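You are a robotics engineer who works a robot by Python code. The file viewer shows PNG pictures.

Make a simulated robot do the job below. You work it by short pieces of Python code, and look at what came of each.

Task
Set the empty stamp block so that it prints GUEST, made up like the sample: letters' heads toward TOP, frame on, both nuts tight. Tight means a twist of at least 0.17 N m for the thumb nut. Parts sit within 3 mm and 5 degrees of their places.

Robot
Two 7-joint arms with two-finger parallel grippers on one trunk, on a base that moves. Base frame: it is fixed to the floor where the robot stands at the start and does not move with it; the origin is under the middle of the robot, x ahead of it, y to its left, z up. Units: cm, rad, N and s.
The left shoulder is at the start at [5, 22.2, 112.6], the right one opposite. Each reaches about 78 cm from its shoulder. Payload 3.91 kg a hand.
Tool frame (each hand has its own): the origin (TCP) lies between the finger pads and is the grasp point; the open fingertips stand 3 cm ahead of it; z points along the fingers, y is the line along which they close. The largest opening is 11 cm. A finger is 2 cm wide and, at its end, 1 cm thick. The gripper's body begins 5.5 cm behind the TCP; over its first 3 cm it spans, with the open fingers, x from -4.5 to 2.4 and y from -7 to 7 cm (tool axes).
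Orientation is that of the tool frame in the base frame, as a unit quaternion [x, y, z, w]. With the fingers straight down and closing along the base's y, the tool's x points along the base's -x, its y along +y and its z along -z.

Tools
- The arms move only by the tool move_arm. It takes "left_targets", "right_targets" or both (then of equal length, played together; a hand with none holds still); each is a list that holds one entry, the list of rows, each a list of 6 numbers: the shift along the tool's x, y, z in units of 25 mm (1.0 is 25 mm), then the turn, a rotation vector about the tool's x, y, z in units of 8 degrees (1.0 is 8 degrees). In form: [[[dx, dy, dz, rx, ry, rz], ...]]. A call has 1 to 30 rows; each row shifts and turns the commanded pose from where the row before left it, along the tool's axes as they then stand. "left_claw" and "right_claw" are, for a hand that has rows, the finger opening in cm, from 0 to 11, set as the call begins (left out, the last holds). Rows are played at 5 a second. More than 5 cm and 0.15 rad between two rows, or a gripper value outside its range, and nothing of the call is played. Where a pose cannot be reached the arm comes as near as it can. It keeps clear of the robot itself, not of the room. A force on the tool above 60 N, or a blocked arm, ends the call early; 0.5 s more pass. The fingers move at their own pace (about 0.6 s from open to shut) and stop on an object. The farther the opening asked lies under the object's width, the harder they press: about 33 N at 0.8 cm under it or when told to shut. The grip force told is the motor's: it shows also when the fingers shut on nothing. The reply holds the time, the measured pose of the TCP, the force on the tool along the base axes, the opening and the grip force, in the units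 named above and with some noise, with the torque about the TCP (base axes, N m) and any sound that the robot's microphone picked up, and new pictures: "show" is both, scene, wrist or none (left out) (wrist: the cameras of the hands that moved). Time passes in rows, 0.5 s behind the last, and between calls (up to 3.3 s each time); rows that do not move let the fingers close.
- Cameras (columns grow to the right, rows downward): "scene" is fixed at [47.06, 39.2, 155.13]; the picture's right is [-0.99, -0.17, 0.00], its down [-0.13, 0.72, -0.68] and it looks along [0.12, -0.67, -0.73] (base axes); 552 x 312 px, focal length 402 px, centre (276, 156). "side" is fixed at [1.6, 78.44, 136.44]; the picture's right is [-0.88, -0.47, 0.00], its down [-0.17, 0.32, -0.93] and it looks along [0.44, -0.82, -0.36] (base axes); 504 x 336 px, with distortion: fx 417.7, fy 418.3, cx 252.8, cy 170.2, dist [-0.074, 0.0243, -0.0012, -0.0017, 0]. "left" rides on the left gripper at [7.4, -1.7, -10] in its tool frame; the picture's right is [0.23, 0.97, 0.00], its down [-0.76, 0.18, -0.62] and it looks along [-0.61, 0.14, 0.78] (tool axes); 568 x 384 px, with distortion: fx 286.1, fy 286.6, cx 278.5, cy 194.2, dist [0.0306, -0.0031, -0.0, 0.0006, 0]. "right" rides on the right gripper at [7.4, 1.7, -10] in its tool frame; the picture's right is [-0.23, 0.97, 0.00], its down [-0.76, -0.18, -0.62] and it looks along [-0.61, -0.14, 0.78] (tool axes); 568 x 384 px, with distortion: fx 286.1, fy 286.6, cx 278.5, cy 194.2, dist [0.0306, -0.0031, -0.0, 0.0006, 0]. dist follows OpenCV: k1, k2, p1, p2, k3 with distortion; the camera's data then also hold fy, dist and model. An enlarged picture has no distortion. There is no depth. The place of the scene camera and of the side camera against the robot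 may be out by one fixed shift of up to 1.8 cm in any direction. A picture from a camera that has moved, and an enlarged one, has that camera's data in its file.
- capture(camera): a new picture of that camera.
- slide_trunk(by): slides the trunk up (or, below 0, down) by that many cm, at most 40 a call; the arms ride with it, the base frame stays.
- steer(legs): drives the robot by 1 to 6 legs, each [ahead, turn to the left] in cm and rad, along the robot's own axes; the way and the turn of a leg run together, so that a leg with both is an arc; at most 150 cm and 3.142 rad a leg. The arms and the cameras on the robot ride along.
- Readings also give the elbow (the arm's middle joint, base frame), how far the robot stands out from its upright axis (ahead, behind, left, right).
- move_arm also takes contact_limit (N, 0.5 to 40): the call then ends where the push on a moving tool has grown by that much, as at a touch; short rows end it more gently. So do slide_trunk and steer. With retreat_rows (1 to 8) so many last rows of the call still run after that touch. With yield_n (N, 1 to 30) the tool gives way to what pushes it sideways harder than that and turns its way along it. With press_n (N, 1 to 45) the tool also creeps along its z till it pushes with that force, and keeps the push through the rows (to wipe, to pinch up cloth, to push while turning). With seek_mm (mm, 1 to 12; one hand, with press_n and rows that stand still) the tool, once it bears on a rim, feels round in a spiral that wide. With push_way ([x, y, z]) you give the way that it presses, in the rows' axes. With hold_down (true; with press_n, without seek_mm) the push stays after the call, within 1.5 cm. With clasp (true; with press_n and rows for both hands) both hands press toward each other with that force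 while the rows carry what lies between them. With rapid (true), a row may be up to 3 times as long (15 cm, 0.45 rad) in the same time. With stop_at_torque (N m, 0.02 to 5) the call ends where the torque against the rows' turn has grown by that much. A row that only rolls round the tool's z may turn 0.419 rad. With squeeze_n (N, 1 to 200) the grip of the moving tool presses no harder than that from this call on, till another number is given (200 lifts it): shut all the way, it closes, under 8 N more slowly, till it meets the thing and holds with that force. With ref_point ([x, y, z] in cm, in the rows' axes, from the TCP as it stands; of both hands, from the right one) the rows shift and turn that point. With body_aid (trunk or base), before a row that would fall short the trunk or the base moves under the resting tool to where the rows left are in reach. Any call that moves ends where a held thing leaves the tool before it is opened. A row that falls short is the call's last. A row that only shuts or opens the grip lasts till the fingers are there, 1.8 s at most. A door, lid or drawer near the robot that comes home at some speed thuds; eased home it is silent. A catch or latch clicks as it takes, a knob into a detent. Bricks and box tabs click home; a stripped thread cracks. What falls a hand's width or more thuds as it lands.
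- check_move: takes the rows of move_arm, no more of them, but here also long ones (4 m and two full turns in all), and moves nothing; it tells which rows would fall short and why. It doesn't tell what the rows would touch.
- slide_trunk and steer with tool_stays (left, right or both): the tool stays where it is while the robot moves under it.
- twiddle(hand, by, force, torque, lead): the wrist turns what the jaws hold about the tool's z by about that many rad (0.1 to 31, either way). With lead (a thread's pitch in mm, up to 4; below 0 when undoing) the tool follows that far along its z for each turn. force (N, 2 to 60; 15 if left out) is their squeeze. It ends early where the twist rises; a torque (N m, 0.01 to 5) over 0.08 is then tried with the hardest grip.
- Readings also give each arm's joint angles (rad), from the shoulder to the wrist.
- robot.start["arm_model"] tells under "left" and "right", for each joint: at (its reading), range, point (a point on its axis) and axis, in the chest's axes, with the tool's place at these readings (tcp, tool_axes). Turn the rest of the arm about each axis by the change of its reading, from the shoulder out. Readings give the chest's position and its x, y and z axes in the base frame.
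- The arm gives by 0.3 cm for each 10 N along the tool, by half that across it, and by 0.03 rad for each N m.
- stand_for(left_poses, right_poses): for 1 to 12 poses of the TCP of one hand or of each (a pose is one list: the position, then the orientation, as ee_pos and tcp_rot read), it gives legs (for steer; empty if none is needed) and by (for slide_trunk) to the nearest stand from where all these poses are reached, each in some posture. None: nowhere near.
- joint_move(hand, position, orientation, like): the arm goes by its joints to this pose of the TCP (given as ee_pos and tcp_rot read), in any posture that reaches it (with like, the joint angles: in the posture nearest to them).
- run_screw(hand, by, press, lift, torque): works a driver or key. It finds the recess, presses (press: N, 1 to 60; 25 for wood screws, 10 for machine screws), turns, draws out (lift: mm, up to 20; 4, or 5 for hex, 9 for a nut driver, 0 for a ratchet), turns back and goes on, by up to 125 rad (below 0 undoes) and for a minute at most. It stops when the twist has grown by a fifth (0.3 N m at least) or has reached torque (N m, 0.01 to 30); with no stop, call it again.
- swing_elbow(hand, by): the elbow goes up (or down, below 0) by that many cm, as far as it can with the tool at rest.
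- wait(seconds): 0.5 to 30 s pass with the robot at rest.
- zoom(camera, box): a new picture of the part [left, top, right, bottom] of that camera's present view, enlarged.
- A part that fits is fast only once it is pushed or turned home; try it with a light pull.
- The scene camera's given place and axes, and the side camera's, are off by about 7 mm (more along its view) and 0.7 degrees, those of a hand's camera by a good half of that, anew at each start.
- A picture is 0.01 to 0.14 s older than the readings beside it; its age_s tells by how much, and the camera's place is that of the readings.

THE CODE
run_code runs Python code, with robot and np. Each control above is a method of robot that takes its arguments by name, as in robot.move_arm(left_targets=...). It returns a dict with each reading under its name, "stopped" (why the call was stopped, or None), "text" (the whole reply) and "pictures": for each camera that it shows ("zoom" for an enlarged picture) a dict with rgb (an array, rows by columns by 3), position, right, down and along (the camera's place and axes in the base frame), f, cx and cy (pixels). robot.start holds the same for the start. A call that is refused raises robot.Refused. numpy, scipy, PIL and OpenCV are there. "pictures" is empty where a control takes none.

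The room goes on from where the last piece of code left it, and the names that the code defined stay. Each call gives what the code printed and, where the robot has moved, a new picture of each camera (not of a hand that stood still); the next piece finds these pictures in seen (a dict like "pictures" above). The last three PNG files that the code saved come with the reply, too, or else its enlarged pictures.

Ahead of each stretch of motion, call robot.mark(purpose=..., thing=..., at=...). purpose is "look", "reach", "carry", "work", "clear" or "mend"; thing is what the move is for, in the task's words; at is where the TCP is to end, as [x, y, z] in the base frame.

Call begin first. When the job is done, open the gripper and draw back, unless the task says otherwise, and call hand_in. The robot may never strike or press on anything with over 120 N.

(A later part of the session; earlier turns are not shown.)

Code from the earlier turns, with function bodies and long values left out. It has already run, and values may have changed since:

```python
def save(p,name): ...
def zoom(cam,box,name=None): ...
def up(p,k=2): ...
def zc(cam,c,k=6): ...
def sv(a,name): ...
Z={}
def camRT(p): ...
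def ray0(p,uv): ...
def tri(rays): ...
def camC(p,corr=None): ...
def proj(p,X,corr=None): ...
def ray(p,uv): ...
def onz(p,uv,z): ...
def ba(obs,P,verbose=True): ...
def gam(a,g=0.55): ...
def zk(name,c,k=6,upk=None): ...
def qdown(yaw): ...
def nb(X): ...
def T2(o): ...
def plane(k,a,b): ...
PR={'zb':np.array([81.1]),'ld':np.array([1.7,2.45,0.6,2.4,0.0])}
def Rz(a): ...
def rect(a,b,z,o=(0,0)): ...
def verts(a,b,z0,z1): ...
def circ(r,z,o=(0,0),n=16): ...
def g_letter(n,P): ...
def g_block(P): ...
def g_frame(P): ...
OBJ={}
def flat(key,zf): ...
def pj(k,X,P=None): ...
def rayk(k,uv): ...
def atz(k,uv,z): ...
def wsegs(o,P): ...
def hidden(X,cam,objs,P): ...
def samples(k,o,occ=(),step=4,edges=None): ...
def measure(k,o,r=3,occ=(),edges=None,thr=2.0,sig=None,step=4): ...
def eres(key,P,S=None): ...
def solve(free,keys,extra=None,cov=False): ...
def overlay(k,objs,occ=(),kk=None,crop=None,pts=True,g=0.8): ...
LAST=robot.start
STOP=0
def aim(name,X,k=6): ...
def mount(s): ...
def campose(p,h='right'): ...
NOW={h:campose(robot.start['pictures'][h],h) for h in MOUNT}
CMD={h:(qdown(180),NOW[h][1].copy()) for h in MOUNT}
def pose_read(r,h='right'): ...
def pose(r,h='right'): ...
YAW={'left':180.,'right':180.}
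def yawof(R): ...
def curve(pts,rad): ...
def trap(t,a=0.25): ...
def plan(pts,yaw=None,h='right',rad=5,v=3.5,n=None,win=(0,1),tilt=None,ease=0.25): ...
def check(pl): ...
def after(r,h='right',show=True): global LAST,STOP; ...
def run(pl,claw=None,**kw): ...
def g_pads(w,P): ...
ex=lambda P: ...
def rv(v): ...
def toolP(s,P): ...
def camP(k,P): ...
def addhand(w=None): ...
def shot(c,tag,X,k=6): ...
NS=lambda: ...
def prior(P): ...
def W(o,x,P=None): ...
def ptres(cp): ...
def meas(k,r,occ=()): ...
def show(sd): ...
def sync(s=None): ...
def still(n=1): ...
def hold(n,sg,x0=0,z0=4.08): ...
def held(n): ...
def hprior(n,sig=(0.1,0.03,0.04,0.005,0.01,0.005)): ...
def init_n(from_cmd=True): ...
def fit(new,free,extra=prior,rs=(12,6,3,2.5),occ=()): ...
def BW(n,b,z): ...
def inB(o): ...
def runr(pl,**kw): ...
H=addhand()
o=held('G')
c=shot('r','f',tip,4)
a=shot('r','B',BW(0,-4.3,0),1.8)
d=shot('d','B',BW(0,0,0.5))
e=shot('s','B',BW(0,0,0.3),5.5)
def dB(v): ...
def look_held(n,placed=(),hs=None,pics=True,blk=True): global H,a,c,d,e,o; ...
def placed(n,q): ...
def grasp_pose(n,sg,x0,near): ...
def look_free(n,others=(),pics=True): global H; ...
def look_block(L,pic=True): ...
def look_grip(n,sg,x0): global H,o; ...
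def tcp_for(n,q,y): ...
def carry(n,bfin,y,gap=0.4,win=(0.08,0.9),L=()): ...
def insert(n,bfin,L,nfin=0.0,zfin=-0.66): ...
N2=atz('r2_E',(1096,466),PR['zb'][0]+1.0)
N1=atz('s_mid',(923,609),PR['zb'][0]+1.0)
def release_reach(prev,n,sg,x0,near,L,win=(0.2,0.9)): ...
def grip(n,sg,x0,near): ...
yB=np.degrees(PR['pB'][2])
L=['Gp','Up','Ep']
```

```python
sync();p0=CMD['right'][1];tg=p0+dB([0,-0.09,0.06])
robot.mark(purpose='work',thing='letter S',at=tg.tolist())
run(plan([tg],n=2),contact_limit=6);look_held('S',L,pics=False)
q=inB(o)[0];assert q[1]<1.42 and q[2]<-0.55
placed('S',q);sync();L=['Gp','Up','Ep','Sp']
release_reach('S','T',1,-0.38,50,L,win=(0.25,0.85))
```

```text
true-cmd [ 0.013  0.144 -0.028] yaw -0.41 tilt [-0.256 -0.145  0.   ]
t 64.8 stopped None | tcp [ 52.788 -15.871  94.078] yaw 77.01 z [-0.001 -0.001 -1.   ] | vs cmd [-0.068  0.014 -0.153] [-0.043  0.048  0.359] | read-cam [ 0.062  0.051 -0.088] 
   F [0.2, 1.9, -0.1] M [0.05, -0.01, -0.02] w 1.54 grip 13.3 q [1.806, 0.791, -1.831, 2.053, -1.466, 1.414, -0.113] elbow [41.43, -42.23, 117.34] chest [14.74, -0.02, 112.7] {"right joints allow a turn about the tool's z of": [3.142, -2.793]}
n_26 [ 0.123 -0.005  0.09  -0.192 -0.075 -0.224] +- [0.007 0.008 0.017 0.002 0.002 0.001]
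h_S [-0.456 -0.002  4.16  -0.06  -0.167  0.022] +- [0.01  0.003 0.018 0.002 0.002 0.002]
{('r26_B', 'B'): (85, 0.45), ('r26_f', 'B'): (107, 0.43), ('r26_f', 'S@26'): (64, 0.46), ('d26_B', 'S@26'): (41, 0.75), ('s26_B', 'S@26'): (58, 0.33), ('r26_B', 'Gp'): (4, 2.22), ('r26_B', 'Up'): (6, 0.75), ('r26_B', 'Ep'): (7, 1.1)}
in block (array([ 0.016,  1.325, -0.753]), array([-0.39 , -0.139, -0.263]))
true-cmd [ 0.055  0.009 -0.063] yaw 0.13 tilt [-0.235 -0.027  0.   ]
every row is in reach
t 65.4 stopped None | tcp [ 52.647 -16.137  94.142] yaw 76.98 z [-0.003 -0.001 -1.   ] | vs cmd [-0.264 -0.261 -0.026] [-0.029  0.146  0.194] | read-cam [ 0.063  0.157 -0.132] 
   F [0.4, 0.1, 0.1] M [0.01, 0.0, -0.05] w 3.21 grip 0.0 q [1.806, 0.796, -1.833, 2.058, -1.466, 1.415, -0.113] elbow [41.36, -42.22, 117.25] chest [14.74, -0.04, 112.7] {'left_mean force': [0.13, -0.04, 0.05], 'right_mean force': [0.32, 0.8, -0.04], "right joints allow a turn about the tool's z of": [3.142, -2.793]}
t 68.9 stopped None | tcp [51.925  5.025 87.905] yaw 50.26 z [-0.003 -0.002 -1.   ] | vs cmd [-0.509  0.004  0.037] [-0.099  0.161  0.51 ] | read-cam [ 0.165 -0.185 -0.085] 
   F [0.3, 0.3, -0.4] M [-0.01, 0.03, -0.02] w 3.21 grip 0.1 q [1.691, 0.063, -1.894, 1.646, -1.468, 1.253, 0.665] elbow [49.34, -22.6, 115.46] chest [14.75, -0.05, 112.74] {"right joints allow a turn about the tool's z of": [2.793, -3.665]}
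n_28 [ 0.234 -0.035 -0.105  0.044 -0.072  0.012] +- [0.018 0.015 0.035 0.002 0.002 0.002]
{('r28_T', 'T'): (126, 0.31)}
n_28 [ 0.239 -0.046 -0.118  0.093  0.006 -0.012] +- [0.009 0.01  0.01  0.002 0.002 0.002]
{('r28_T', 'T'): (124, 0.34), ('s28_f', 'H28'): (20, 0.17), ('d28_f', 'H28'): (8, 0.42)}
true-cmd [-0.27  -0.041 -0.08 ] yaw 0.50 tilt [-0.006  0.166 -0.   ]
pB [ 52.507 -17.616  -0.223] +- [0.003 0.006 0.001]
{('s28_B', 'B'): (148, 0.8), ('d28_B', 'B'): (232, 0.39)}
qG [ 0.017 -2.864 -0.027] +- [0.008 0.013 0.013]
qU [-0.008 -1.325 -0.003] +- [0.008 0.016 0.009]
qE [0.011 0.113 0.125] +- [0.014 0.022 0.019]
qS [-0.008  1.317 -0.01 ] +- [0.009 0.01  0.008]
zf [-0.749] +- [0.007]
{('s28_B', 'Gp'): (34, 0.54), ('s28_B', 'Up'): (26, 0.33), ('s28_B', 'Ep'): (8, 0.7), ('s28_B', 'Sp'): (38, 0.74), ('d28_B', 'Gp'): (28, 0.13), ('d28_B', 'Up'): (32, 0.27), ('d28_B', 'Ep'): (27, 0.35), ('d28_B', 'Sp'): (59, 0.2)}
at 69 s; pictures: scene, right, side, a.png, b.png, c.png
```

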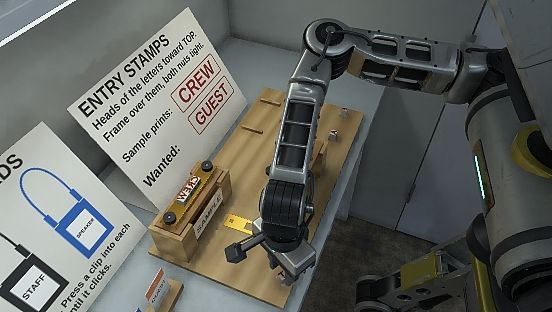

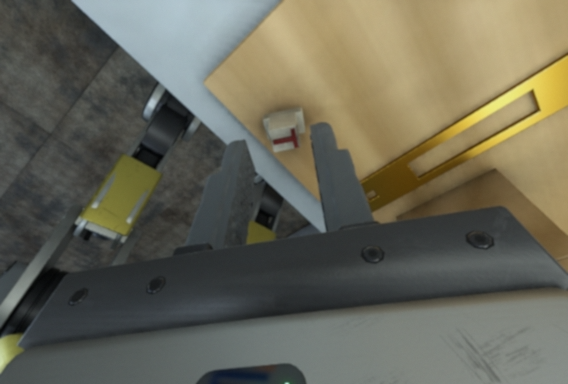

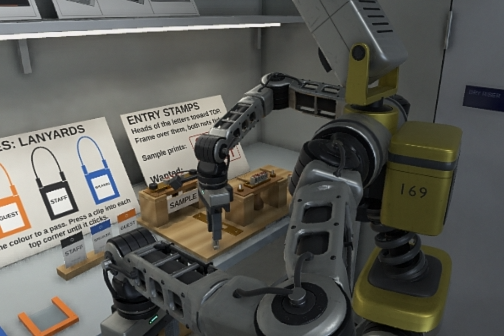

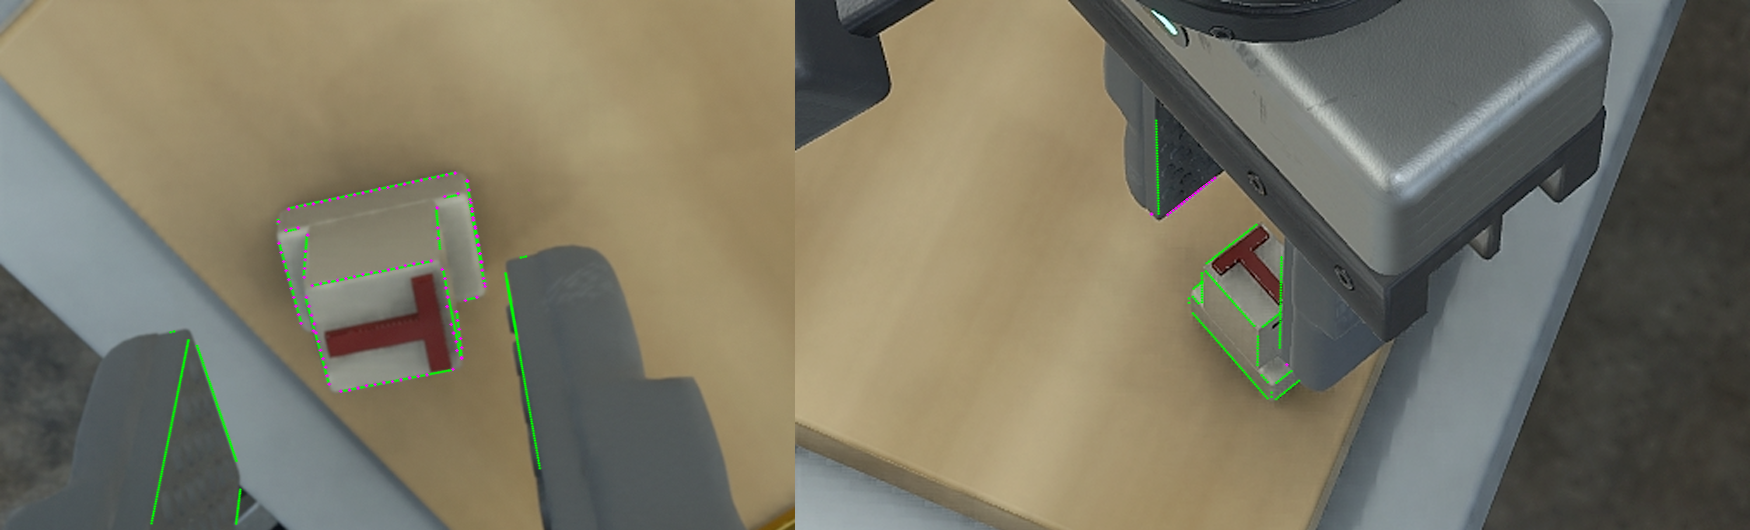

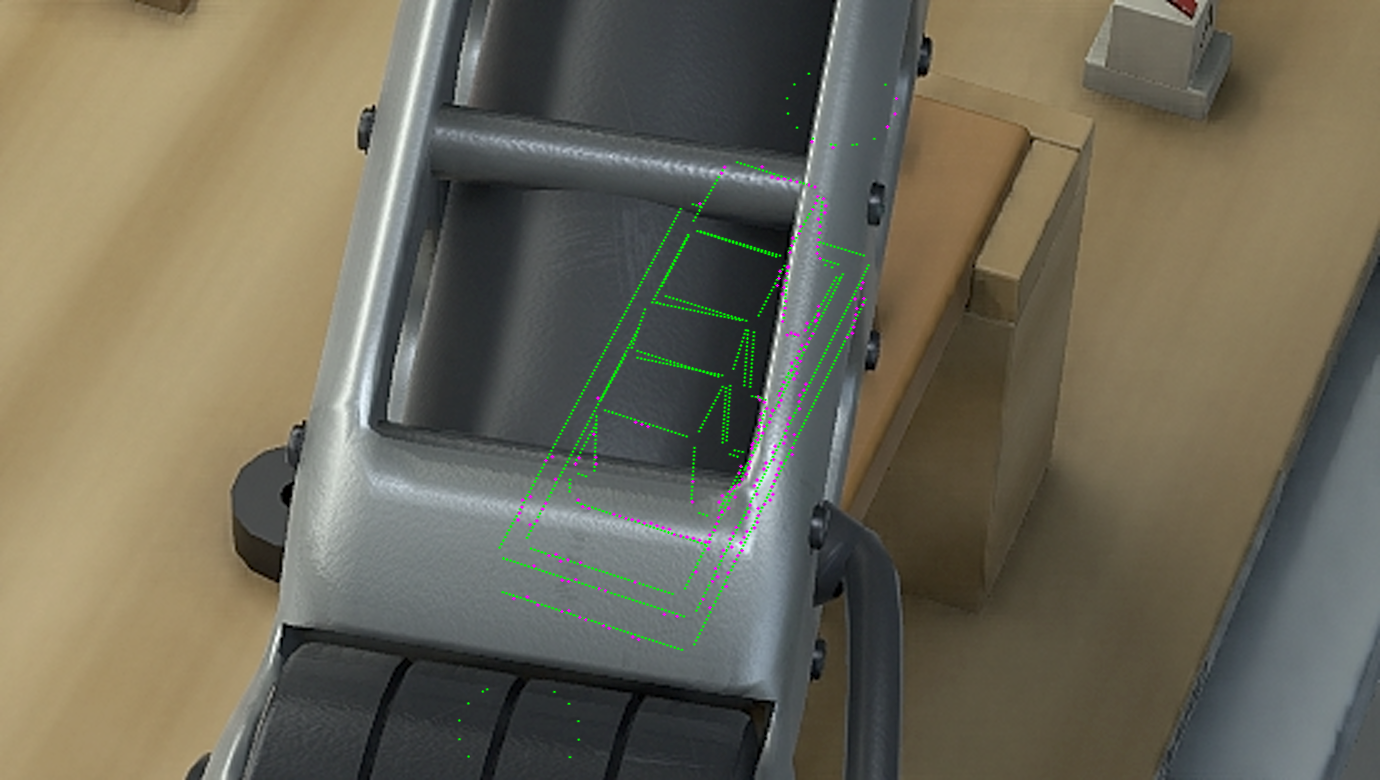

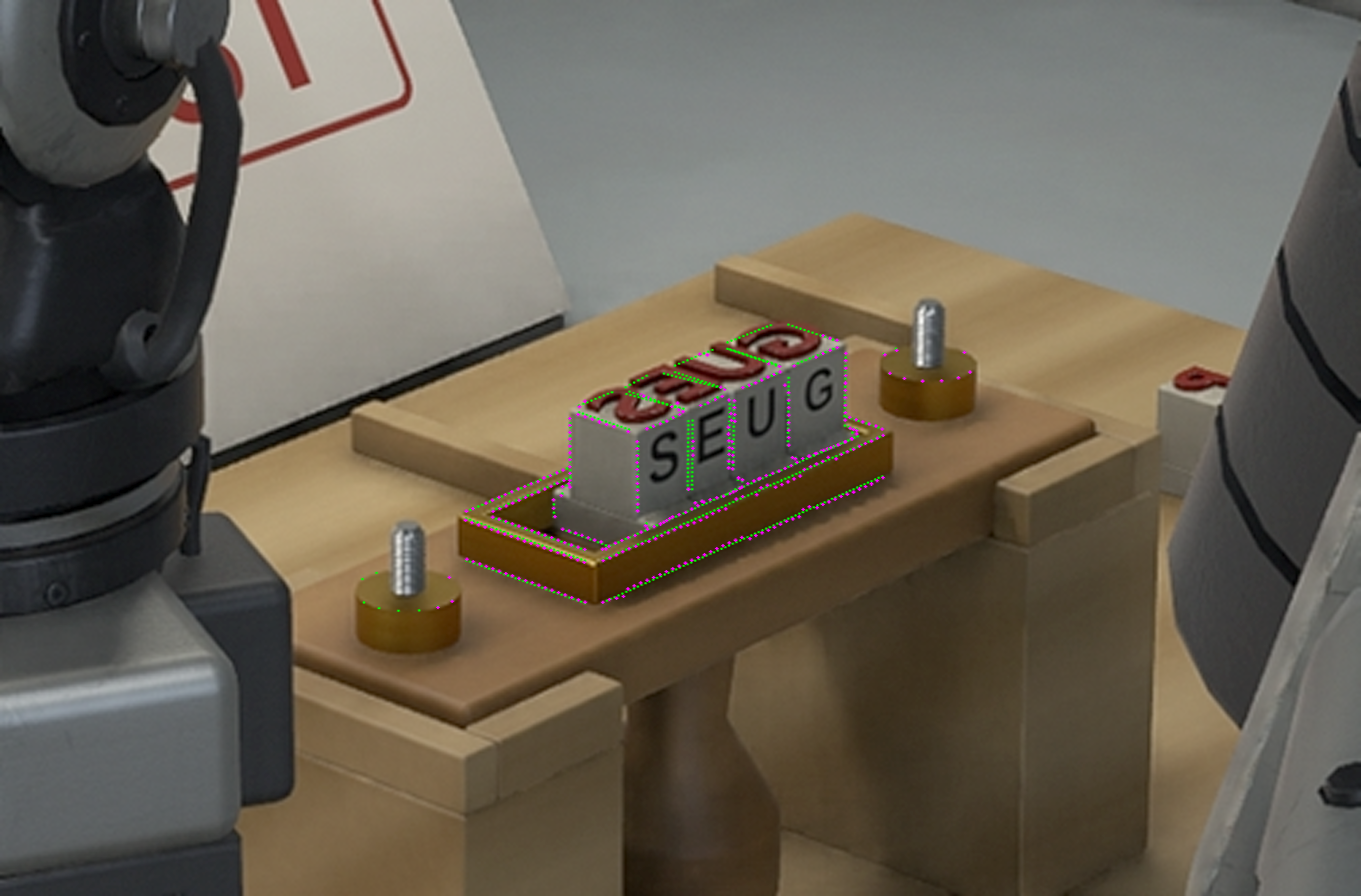

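```python
PR['pB']=np.array([52.494,-17.624,-0.2255]);PR['zf']=np.array([-0.725])
for n,b in zip('GUES',(-2.84,-1.28,0.07,1.33)): PR['q'+n]=np.array([-0.01,b,0])
grip('T',1,-0.38,50)
assert 1.4<LAST['right_width']<1.7 and abs(PR['h_T'][0]+0.38)<0.12
yB=np.degrees(PR['pB'][2])
carry('T',2.84,yB+90,gap=0.2,win=(0.15,0.8),L=L);
```

```text
t 70.2 stopped None | tcp [52.389  4.747 85.46 ] yaw 49.81 z [-0.001 -0.003 -1.   ] | vs cmd [-0.045 -0.274  0.192] [-0.188  0.046  0.06 ] | read-cam [-0.049  0.013 -0.12 ] 
   F [0.9, -0.3, -0.5] M [0.0, -0.02, 0.0] w 3.21 grip 0.0 q [1.646, 0.052, -1.929, 1.62, -1.508, 1.218, 0.668] elbow [49.64, -21.95, 114.1] chest [14.74, -0.04, 112.74] {"right joints allow a turn about the tool's z of": [2.269, -3.665]}
t 71.5 stopped None | tcp [52.391  4.748 85.438] yaw 49.81 z [-0.001 -0.003 -1.   ] | vs cmd [-0.043 -0.273  0.171] [-0.182  0.034  0.059] | read-cam [-0.051  0.012 -0.118] 
   F [0.3, -0.4, -0.1] M [-0.02, 0.01, -0.01] w 1.53 grip 12.6 q [1.646, 0.052, -1.929, 1.62, -1.508, 1.216, 0.668] elbow [49.64, -21.95, 114.1] chest [14.74, -0.05, 112.74] {'left_mean force': [-0.13, 0.07, -0.12], 'right_mean force': [-0.13, 0.03, -0.09], "right joints allow a turn about the tool's z of": [2.269, -3.665]}
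h_T [-0.312  0.002  4.159  0.113 -0.03   0.005] +- [0.013 0.003 0.022 0.002 0.002 0.002]
{('r30_f', 'T@30'): (67, 0.31)}
h_T [-0.312  0.002  4.159  0.114 -0.061  0.006] +- [0.012 0.003 0.021 0.002 0.002 0.002]
n_30 [ 0.004  0.236 -0.113 -0.004  0.03  -0.004] +- [0.014 0.016 0.028 0.002 0.002 0.002]
{('r30_f', 'T@30'): (67, 0.35), ('s30_f', 'T@30'): (35, 0.09)}
true-cmd [-0.04  -0.037  0.058] yaw 0.06 tilt [-0.186  0.064  0.   ]
17 every row is in reach
t 75.2 stopped None | tcp [ 53.176 -14.413  95.283] yaw 77.01 z [ 0.     0.001 -1.   ] | vs cmd [-0.066 -0.057 -0.04 ] [ 0.057 -0.001 -0.072] | read-cam [-0.036  0.033 -0.113] 
   F [-0.3, -0.3, 0.3] M [0.0, -0.03, 0.0] w 1.53 grip 12.7 q [1.817, 0.74, -1.808, 2.026, -1.436, 1.428, -0.093] elbow [42.22, -41.2, 117.95] chest [14.74, -0.09, 112.8] {"right joints allow a turn about the tool's z of": [3.142, -2.793]}
n_31 [-0.014  0.003  0.016  0.102 -0.194  0.07 ] +- [0.009 0.012 0.02  0.002 0.002 0.001]
h_T [-0.306 -0.     4.143  0.03  -0.074 -0.002] +- [0.011 0.003 0.021 0.002 0.002 0.002]
{('r31_B', 'B'): (68, 0.5), ('r31_f', 'B'): (128, 0.25), ('r31_f', 'T@31'): (61, 0.52), ('d31_B', 'T@31'): (58, 0.25), ('s31_B', 'T@31'): (69, 0.28), ('r31_B', 'Gp'): (2, 2.19), ('r31_B', 'Up'): (6, 0.35), ('r31_B', 'Ep'): (8, 0.47), ('r31_B', 'Sp'): (4, 0.6)}
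in block (array([-0.057,  2.99 ,  0.391]), array([ 0.125, -0.124, -0.   ]))
at 75 s; pictures: scene, right, side, a.png, b.png, c.png
```

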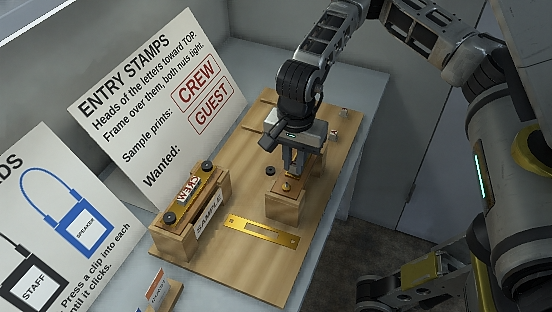

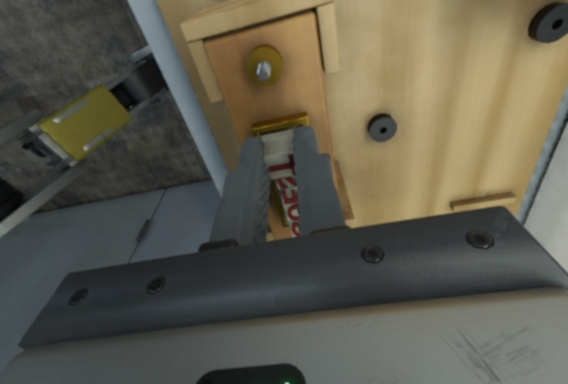

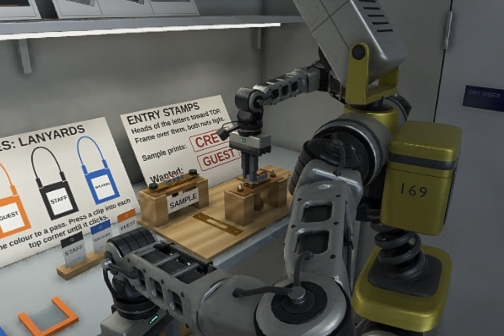

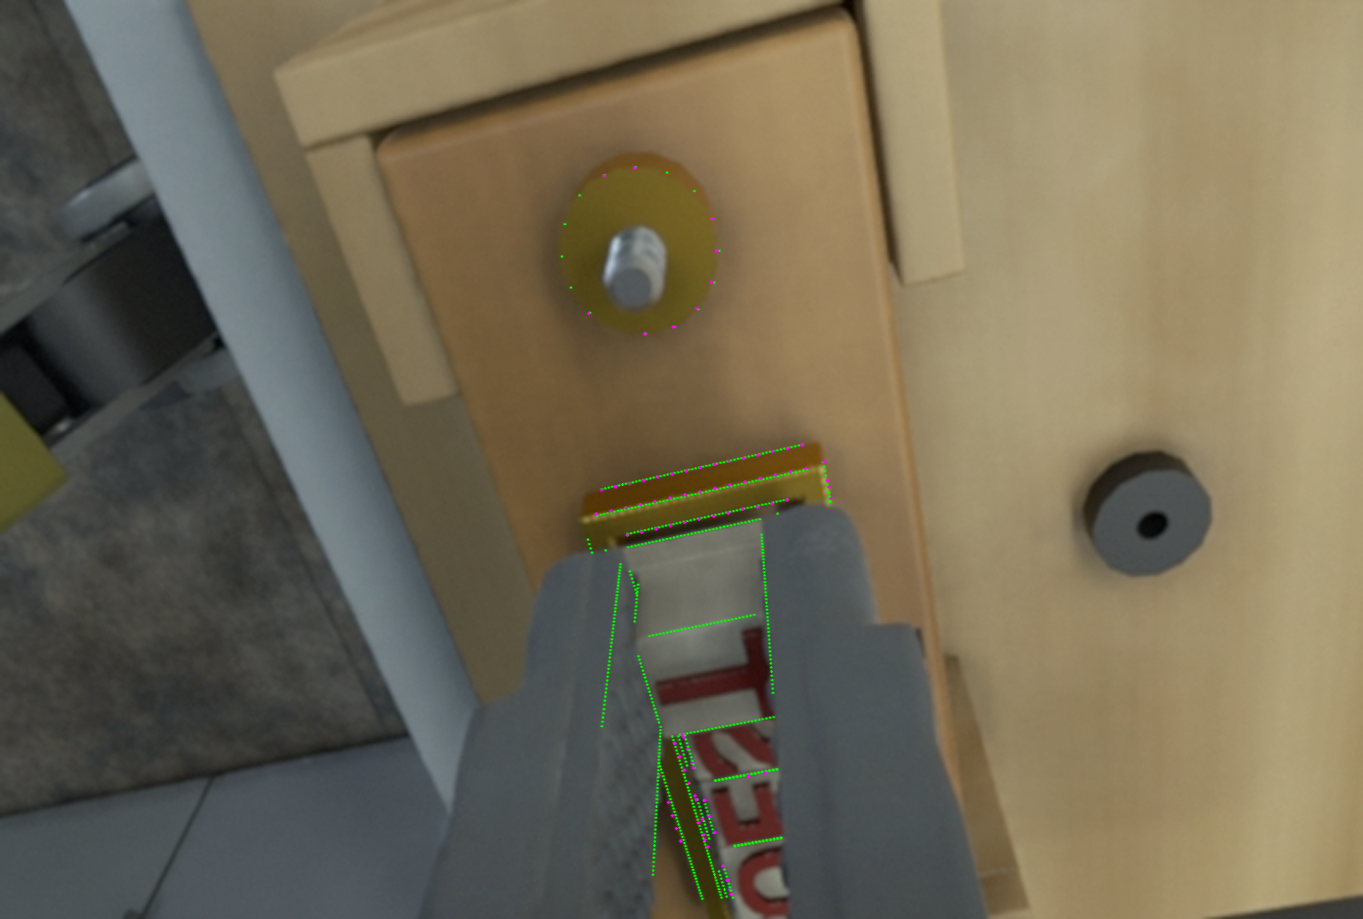

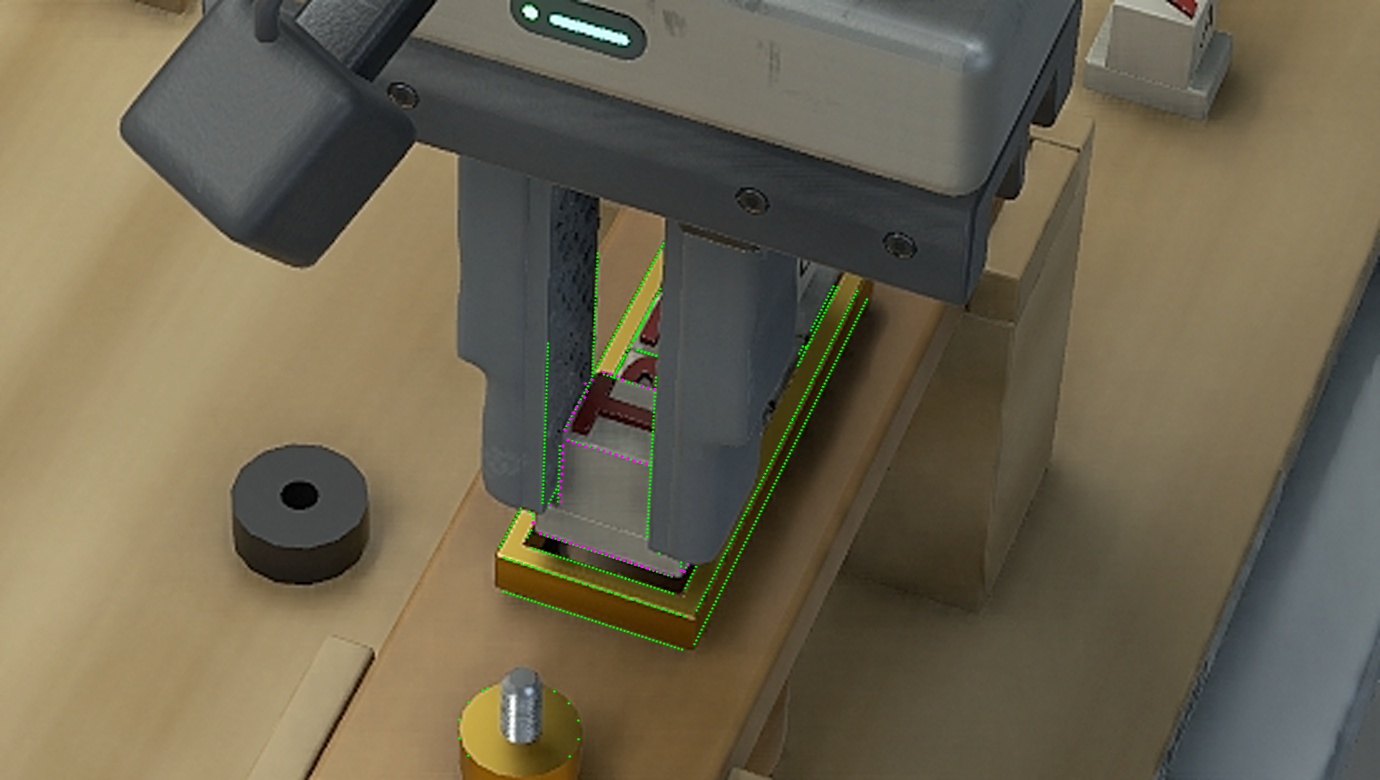

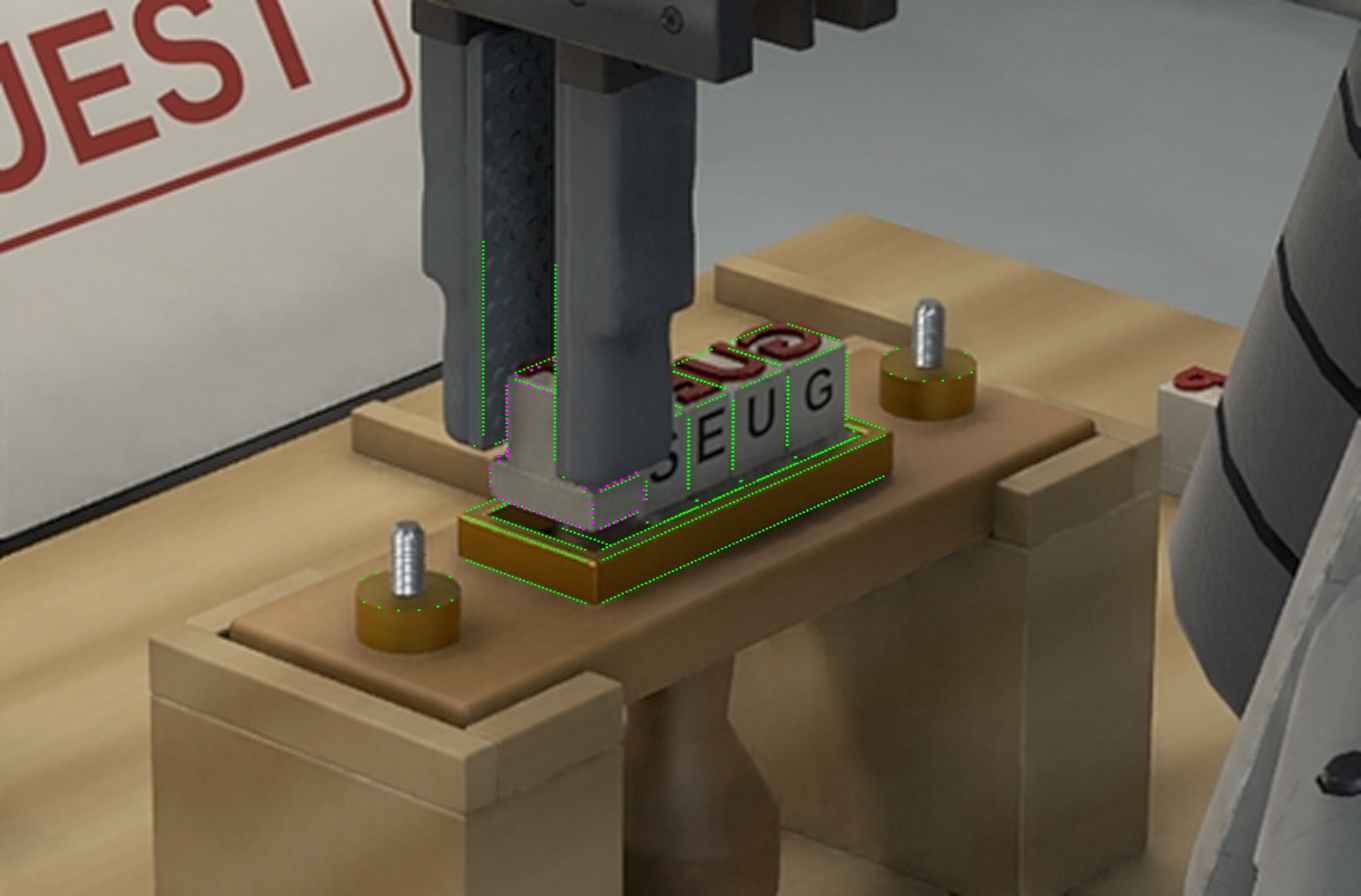

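```python
sync();p0=CMD['right'][1];q,ang=inB(o)
pl=plan([p0+dB([-q[0],2.82-q[1],-0.12]),p0+dB([-q[0],2.79-q[1],-0.67-q[2]])],yaw=YAW['right']-ang[2],rad=0.05,n=7)
run(pl,contact_limit=4);look_held('T',L);
kN1=shot('r','N1',N1,6);kN2b=shot('r','N2',N2,5)
```

```text
true-cmd [-0.08  -0.054 -0.024] yaw -0.00 tilt [ 0.16  -0.195 -0.   ]
t 76.9 stopped None | tcp [ 53.07  -14.683  94.198] yaw 76.93 z [ 0.     0.002 -1.   ] | vs cmd [-0.102 -0.065 -0.039] [ 0.088 -0.022 -0.146] | read-cam [ 0.13  -0.057  0.062] 
   F [-0.5, -0.1, 0.7] M [0.0, -0.01, -0.01] w 1.53 grip 12.0 q [1.796, 0.747, -1.82, 2.03, -1.463, 1.41, -0.094] elbow [42.09, -41.07, 117.38] chest [14.74, -0.08, 112.8] {"right joints allow a turn about the tool's z of": [3.142, -2.793]}
n_32 [ 0.112  0.039  0.063  0.067 -0.017 -0.084] +- [0.009 0.011 0.02  0.002 0.002 0.001]
h_T [-0.31   0.001  4.156  0.106 -0.023 -0.012] +- [0.013 0.003 0.02  0.002 0.002 0.002]
{('r32_B', 'B'): (65, 0.69), ('r32_f', 'B'): (112, 0.36), ('r32_f', 'T@32'): (50, 0.41), ('d32_B', 'T@32'): (29, 0.33), ('s32_B', 'T@32'): (41, 0.28), ('r32_B', 'Up'): (3, 0.66), ('r32_B', 'Ep'): (5, 0.29), ('r32_B', 'Sp'): (9, 0.38)}
in block (array([ 0.005,  2.76 , -0.659]), array([ 0.138,  0.103, -0.219]))
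at 77 s; pictures: scene, right, side, a.png, b.png, c.png
```

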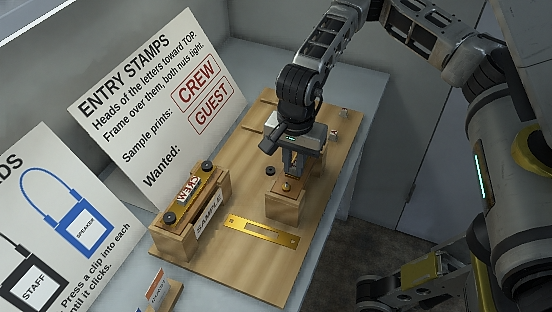

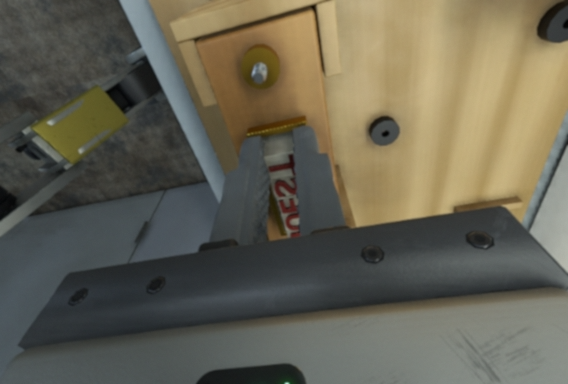

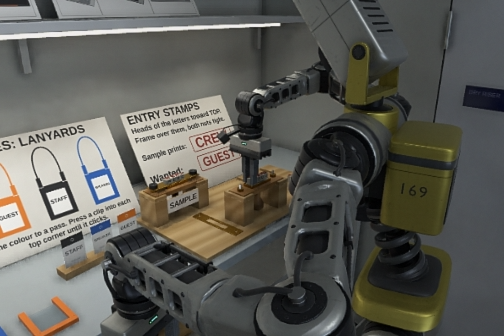

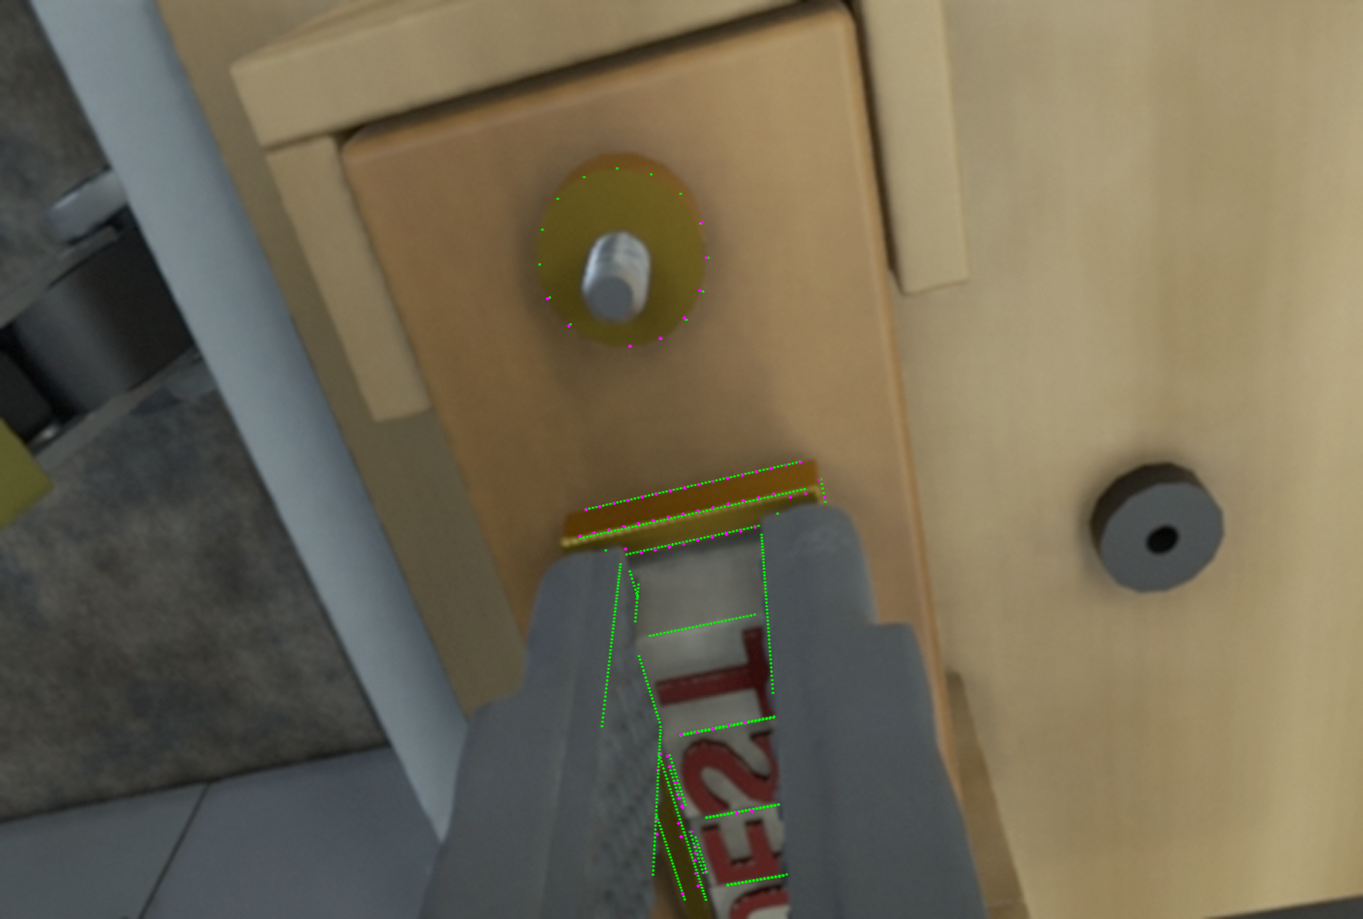

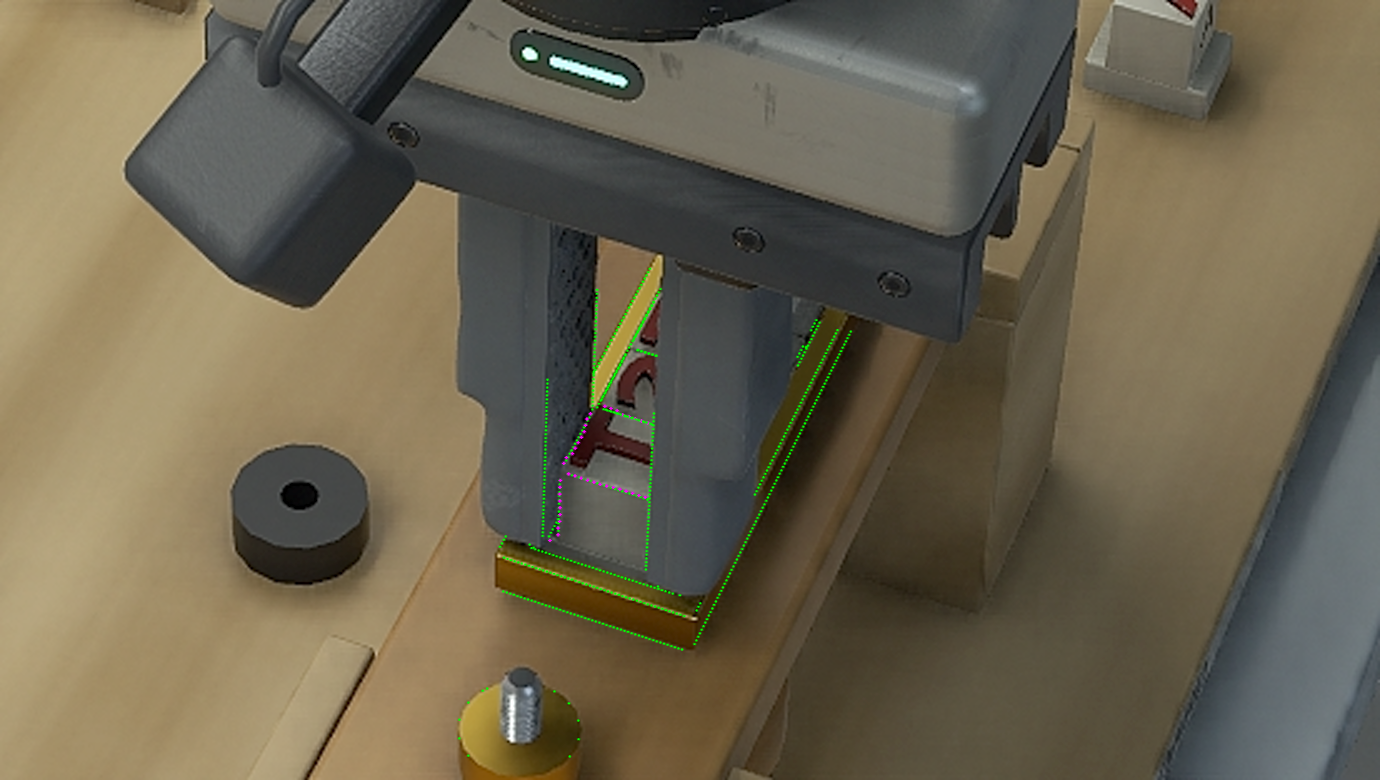

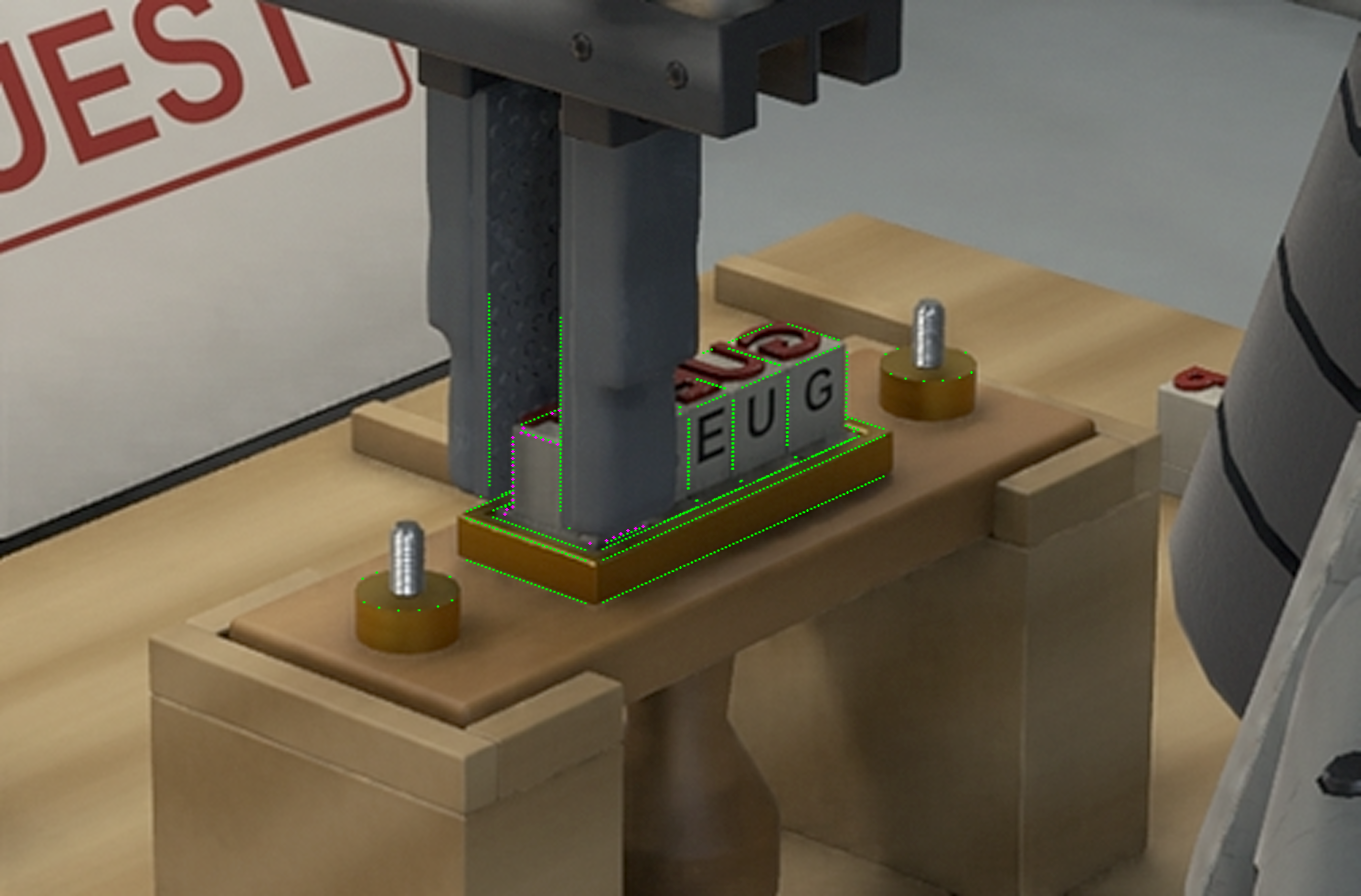

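```python
def toB(X): R,t=OBJ['B'][1](PR);return R.T@(X-t)
def T3(ob): X,e=tri([rayk(k,uv) for k,uv in ob.items()]);return X,np.array(e)
X,e_=T3({'s21_B':(1096,118),'d21_B':(1163,434)});print('post top corner',X,toB(X),e_);zp=X[2]
X,e_=T3({'s21_B':(333,635),'d21_B':(316,569)});print('post TOP side',X,toB(X),e_)
for uv in[(967,280),(232,68)]: print('post',toB(atz('r32_B',uv,zp)))
for uv in[(850,5),(342,148)]: print('wood',toB(atz('r32_B',uv,PR['zB'][0]-0.78)))
print('frame',toB(W('F',[0,0,0])),np.degrees(PR['pF'][2]),PR['fd'])
# gripper rail from the side picture at stop 3
R,t=toolP(3,PR)
for uv in[(297,129),(1022,58)]:
    c0,d0=rayk('d3_f',uv);c0=R.T@(c0-t);d0=R.T@d0;print('rail corner',c0+d0*(2.4-c0[0])/d0[0])
# thickness of the frame and of the sample's
sv(np.vstack([up(Z['r5_F'],2.4)[150:650],up(Z['d_F'],2.7)[250:750,:1361].copy() if False else np.pad(up(Z['d_F'],2.7)[250:750],((0,0),(0,up(Z['r5_F'],2.4).shape[1]-up(Z['d_F'],2.7).shape[1]),(0,0)))]),'a.png')
```

```text
post top corner [ 46.893 -25.985  89.644] [-3.59  -9.401 -1.119] [0.019 0.019]
post TOP side [ 57.278 -12.959  89.659] [ 3.62   5.617 -1.104] [0.012 0.012]
post [ 3.656  5.609 -1.119]
post [-3.632  9.541 -1.119]
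wood [ 2.749  8.63  -0.78 ]
wood [-2.712  8.609 -0.78 ]
frame [ 3.007 13.222 -9.596] -100.98440480968381 [1.576 8.193 0.876 3.754 0.259 7.022 0.393]
rail corner [ 2.4    5.516 -5.622]
rail corner [ 2.4   -5.519 -5.611]
at 77 s; pictures: a.png
```

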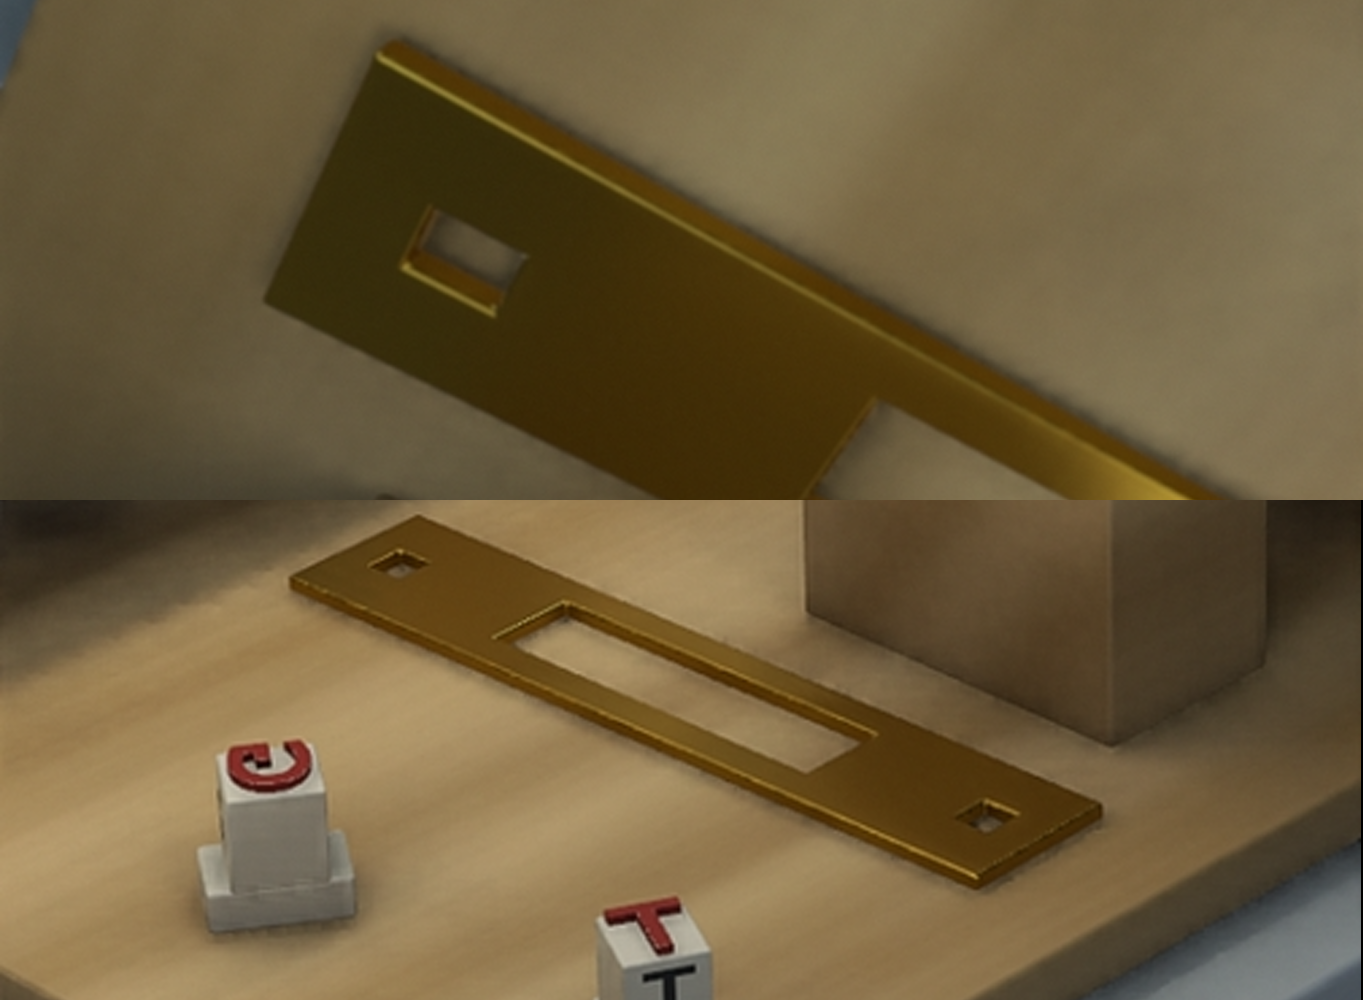

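```python
placed('T',inB(o)[0]);L=['Gp','Up','Ep','Sp','Tp'];sync();p0=CMD['right'][1]
XF=3.2
def frame_grasp():
    y=np.degrees(PR['pF'][2])+270
    return np.array([*PR['pF'][:2],PR['zb'][0]+3.0])-qdown(y).apply([XF,0,0]),y
tg,y=frame_grasp();print(toB(tg),y)
pl=plan([p0+[0,0,4.2],[tg[0],tg[1],p0[2]+4.2],tg+[0,0,1.6]],yaw=y,rad=[2.0,6],v=2.6,win=(0.22,0.85));c_=check(pl);print(len(pl['rows']),c_);assert c_.startswith('every')
print(np.c_[pl['ps'][:9,2]-p0[2],pl['yaws'][:9]].T)
robot.mark(purpose='clear',thing='letter T',at=(p0+[0,0,3]).tolist())
run(still(1),claw=4.4)
robot.mark(purpose='reach',thing='frame',at=tg.tolist())
runr(pl)
def look_frame():
    global H,a,c,d,e
    H=addhand();init_n();R,t=NOW['right'];tip=t+R.apply([0,0,3])
    a=shot('r','F',t+R.apply([1.5,0,4]),1.6);c=shot('r','f',tip,3.5);e=shot('s','f',W('F',[0,0,0.5]));d=shot('d','f',W('F',[0,0,0.5]))
    fit([(a,'F')],['n_%d'%STOP],rs=(8,5,3));new=fit([(a,'F'),(e,H),(d,H)],['n_%d'%STOP],rs=(3,2.5))
    sv(overlay(a,['F',H]),'a.png');sv(overlay(e,['F',H]),'b.png');sv(overlay(d,['F',H]),'c.png')
look_frame();sync()
```

```text
true-cmd [ 0.01  -0.026  0.024] yaw -0.23 tilt [ 0.155 -0.04  -0.   ]
[ 6.205 13.331 -6.596] 169.0155951903162
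21 every row is in reach
[[  0.156   0.626   1.408   2.503   3.758   4.2     4.2     4.2     4.145]
 [ 76.848  76.848  76.848  76.848  77.208  81.596  89.405  97.322 105.238]]
t 77.5 stopped None | tcp [ 53.07  -14.674  94.189] yaw 76.94 z [ 0.     0.001 -1.   ] | vs cmd [-0.112 -0.03  -0.073] [ 0.085 -0.016  0.094] | read-cam [ 0.13  -0.056  0.051] 
   F [-0.2, -0.6, 0.0] M [0.01, -0.02, 0.0] w 4.42 grip 0.0 q [1.796, 0.747, -1.82, 2.03, -1.463, 1.41, -0.094] elbow [42.09, -41.07, 117.38] chest [14.74, -0.09, 112.8] {'left_mean force': [0.18, -0.12, -0.17], 'right_mean force': [-0.01, -0.05, 0.04], "right joints allow a turn about the tool's z of": [3.142, -2.793]}
t 82.1 stopped None | tcp [61.652 -6.137 85.841] yaw 169.04 z [-0.004 -0.002 -1.   ] | vs cmd [ 0.129 -0.118  0.073] [-0.096  0.202  0.029] | read-cam [-0.022 -0.023 -0.231] 
   F [0.2, -0.4, -0.3] M [-0.02, 0.02, -0.02] w 4.42 grip 0.0 q [1.552, 0.347, -1.812, 1.492, -1.567, 1.325, -1.806] elbow [48.32, -30.8, 111.82] chest [14.74, -0.09, 112.83] {"right joints allow a turn about the tool's z of": [4.712, -1.047]}
n_34 [-0.025  0.144 -0.071  0.021 -0.045  0.056] +- [0.029 0.012 0.031 0.002 0.002 0.001]
{('r34_F', 'F'): (353, 0.46)}
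n_34 [ 0.006  0.13  -0.098  0.057 -0.047  0.047] +- [0.016 0.01  0.011 0.002 0.002 0.001]
{('r34_F', 'F'): (353, 0.51), ('s34_f', 'H34'): (15, 0.34), ('d34_f', 'H34'): (13, 0.4)}
true-cmd [ 0.135  0.012 -0.024] yaw 0.08 tilt [-0.039  0.155  0.   ]
at 82 s; pictures: scene, right, side, a.png, b.png, c.png
```

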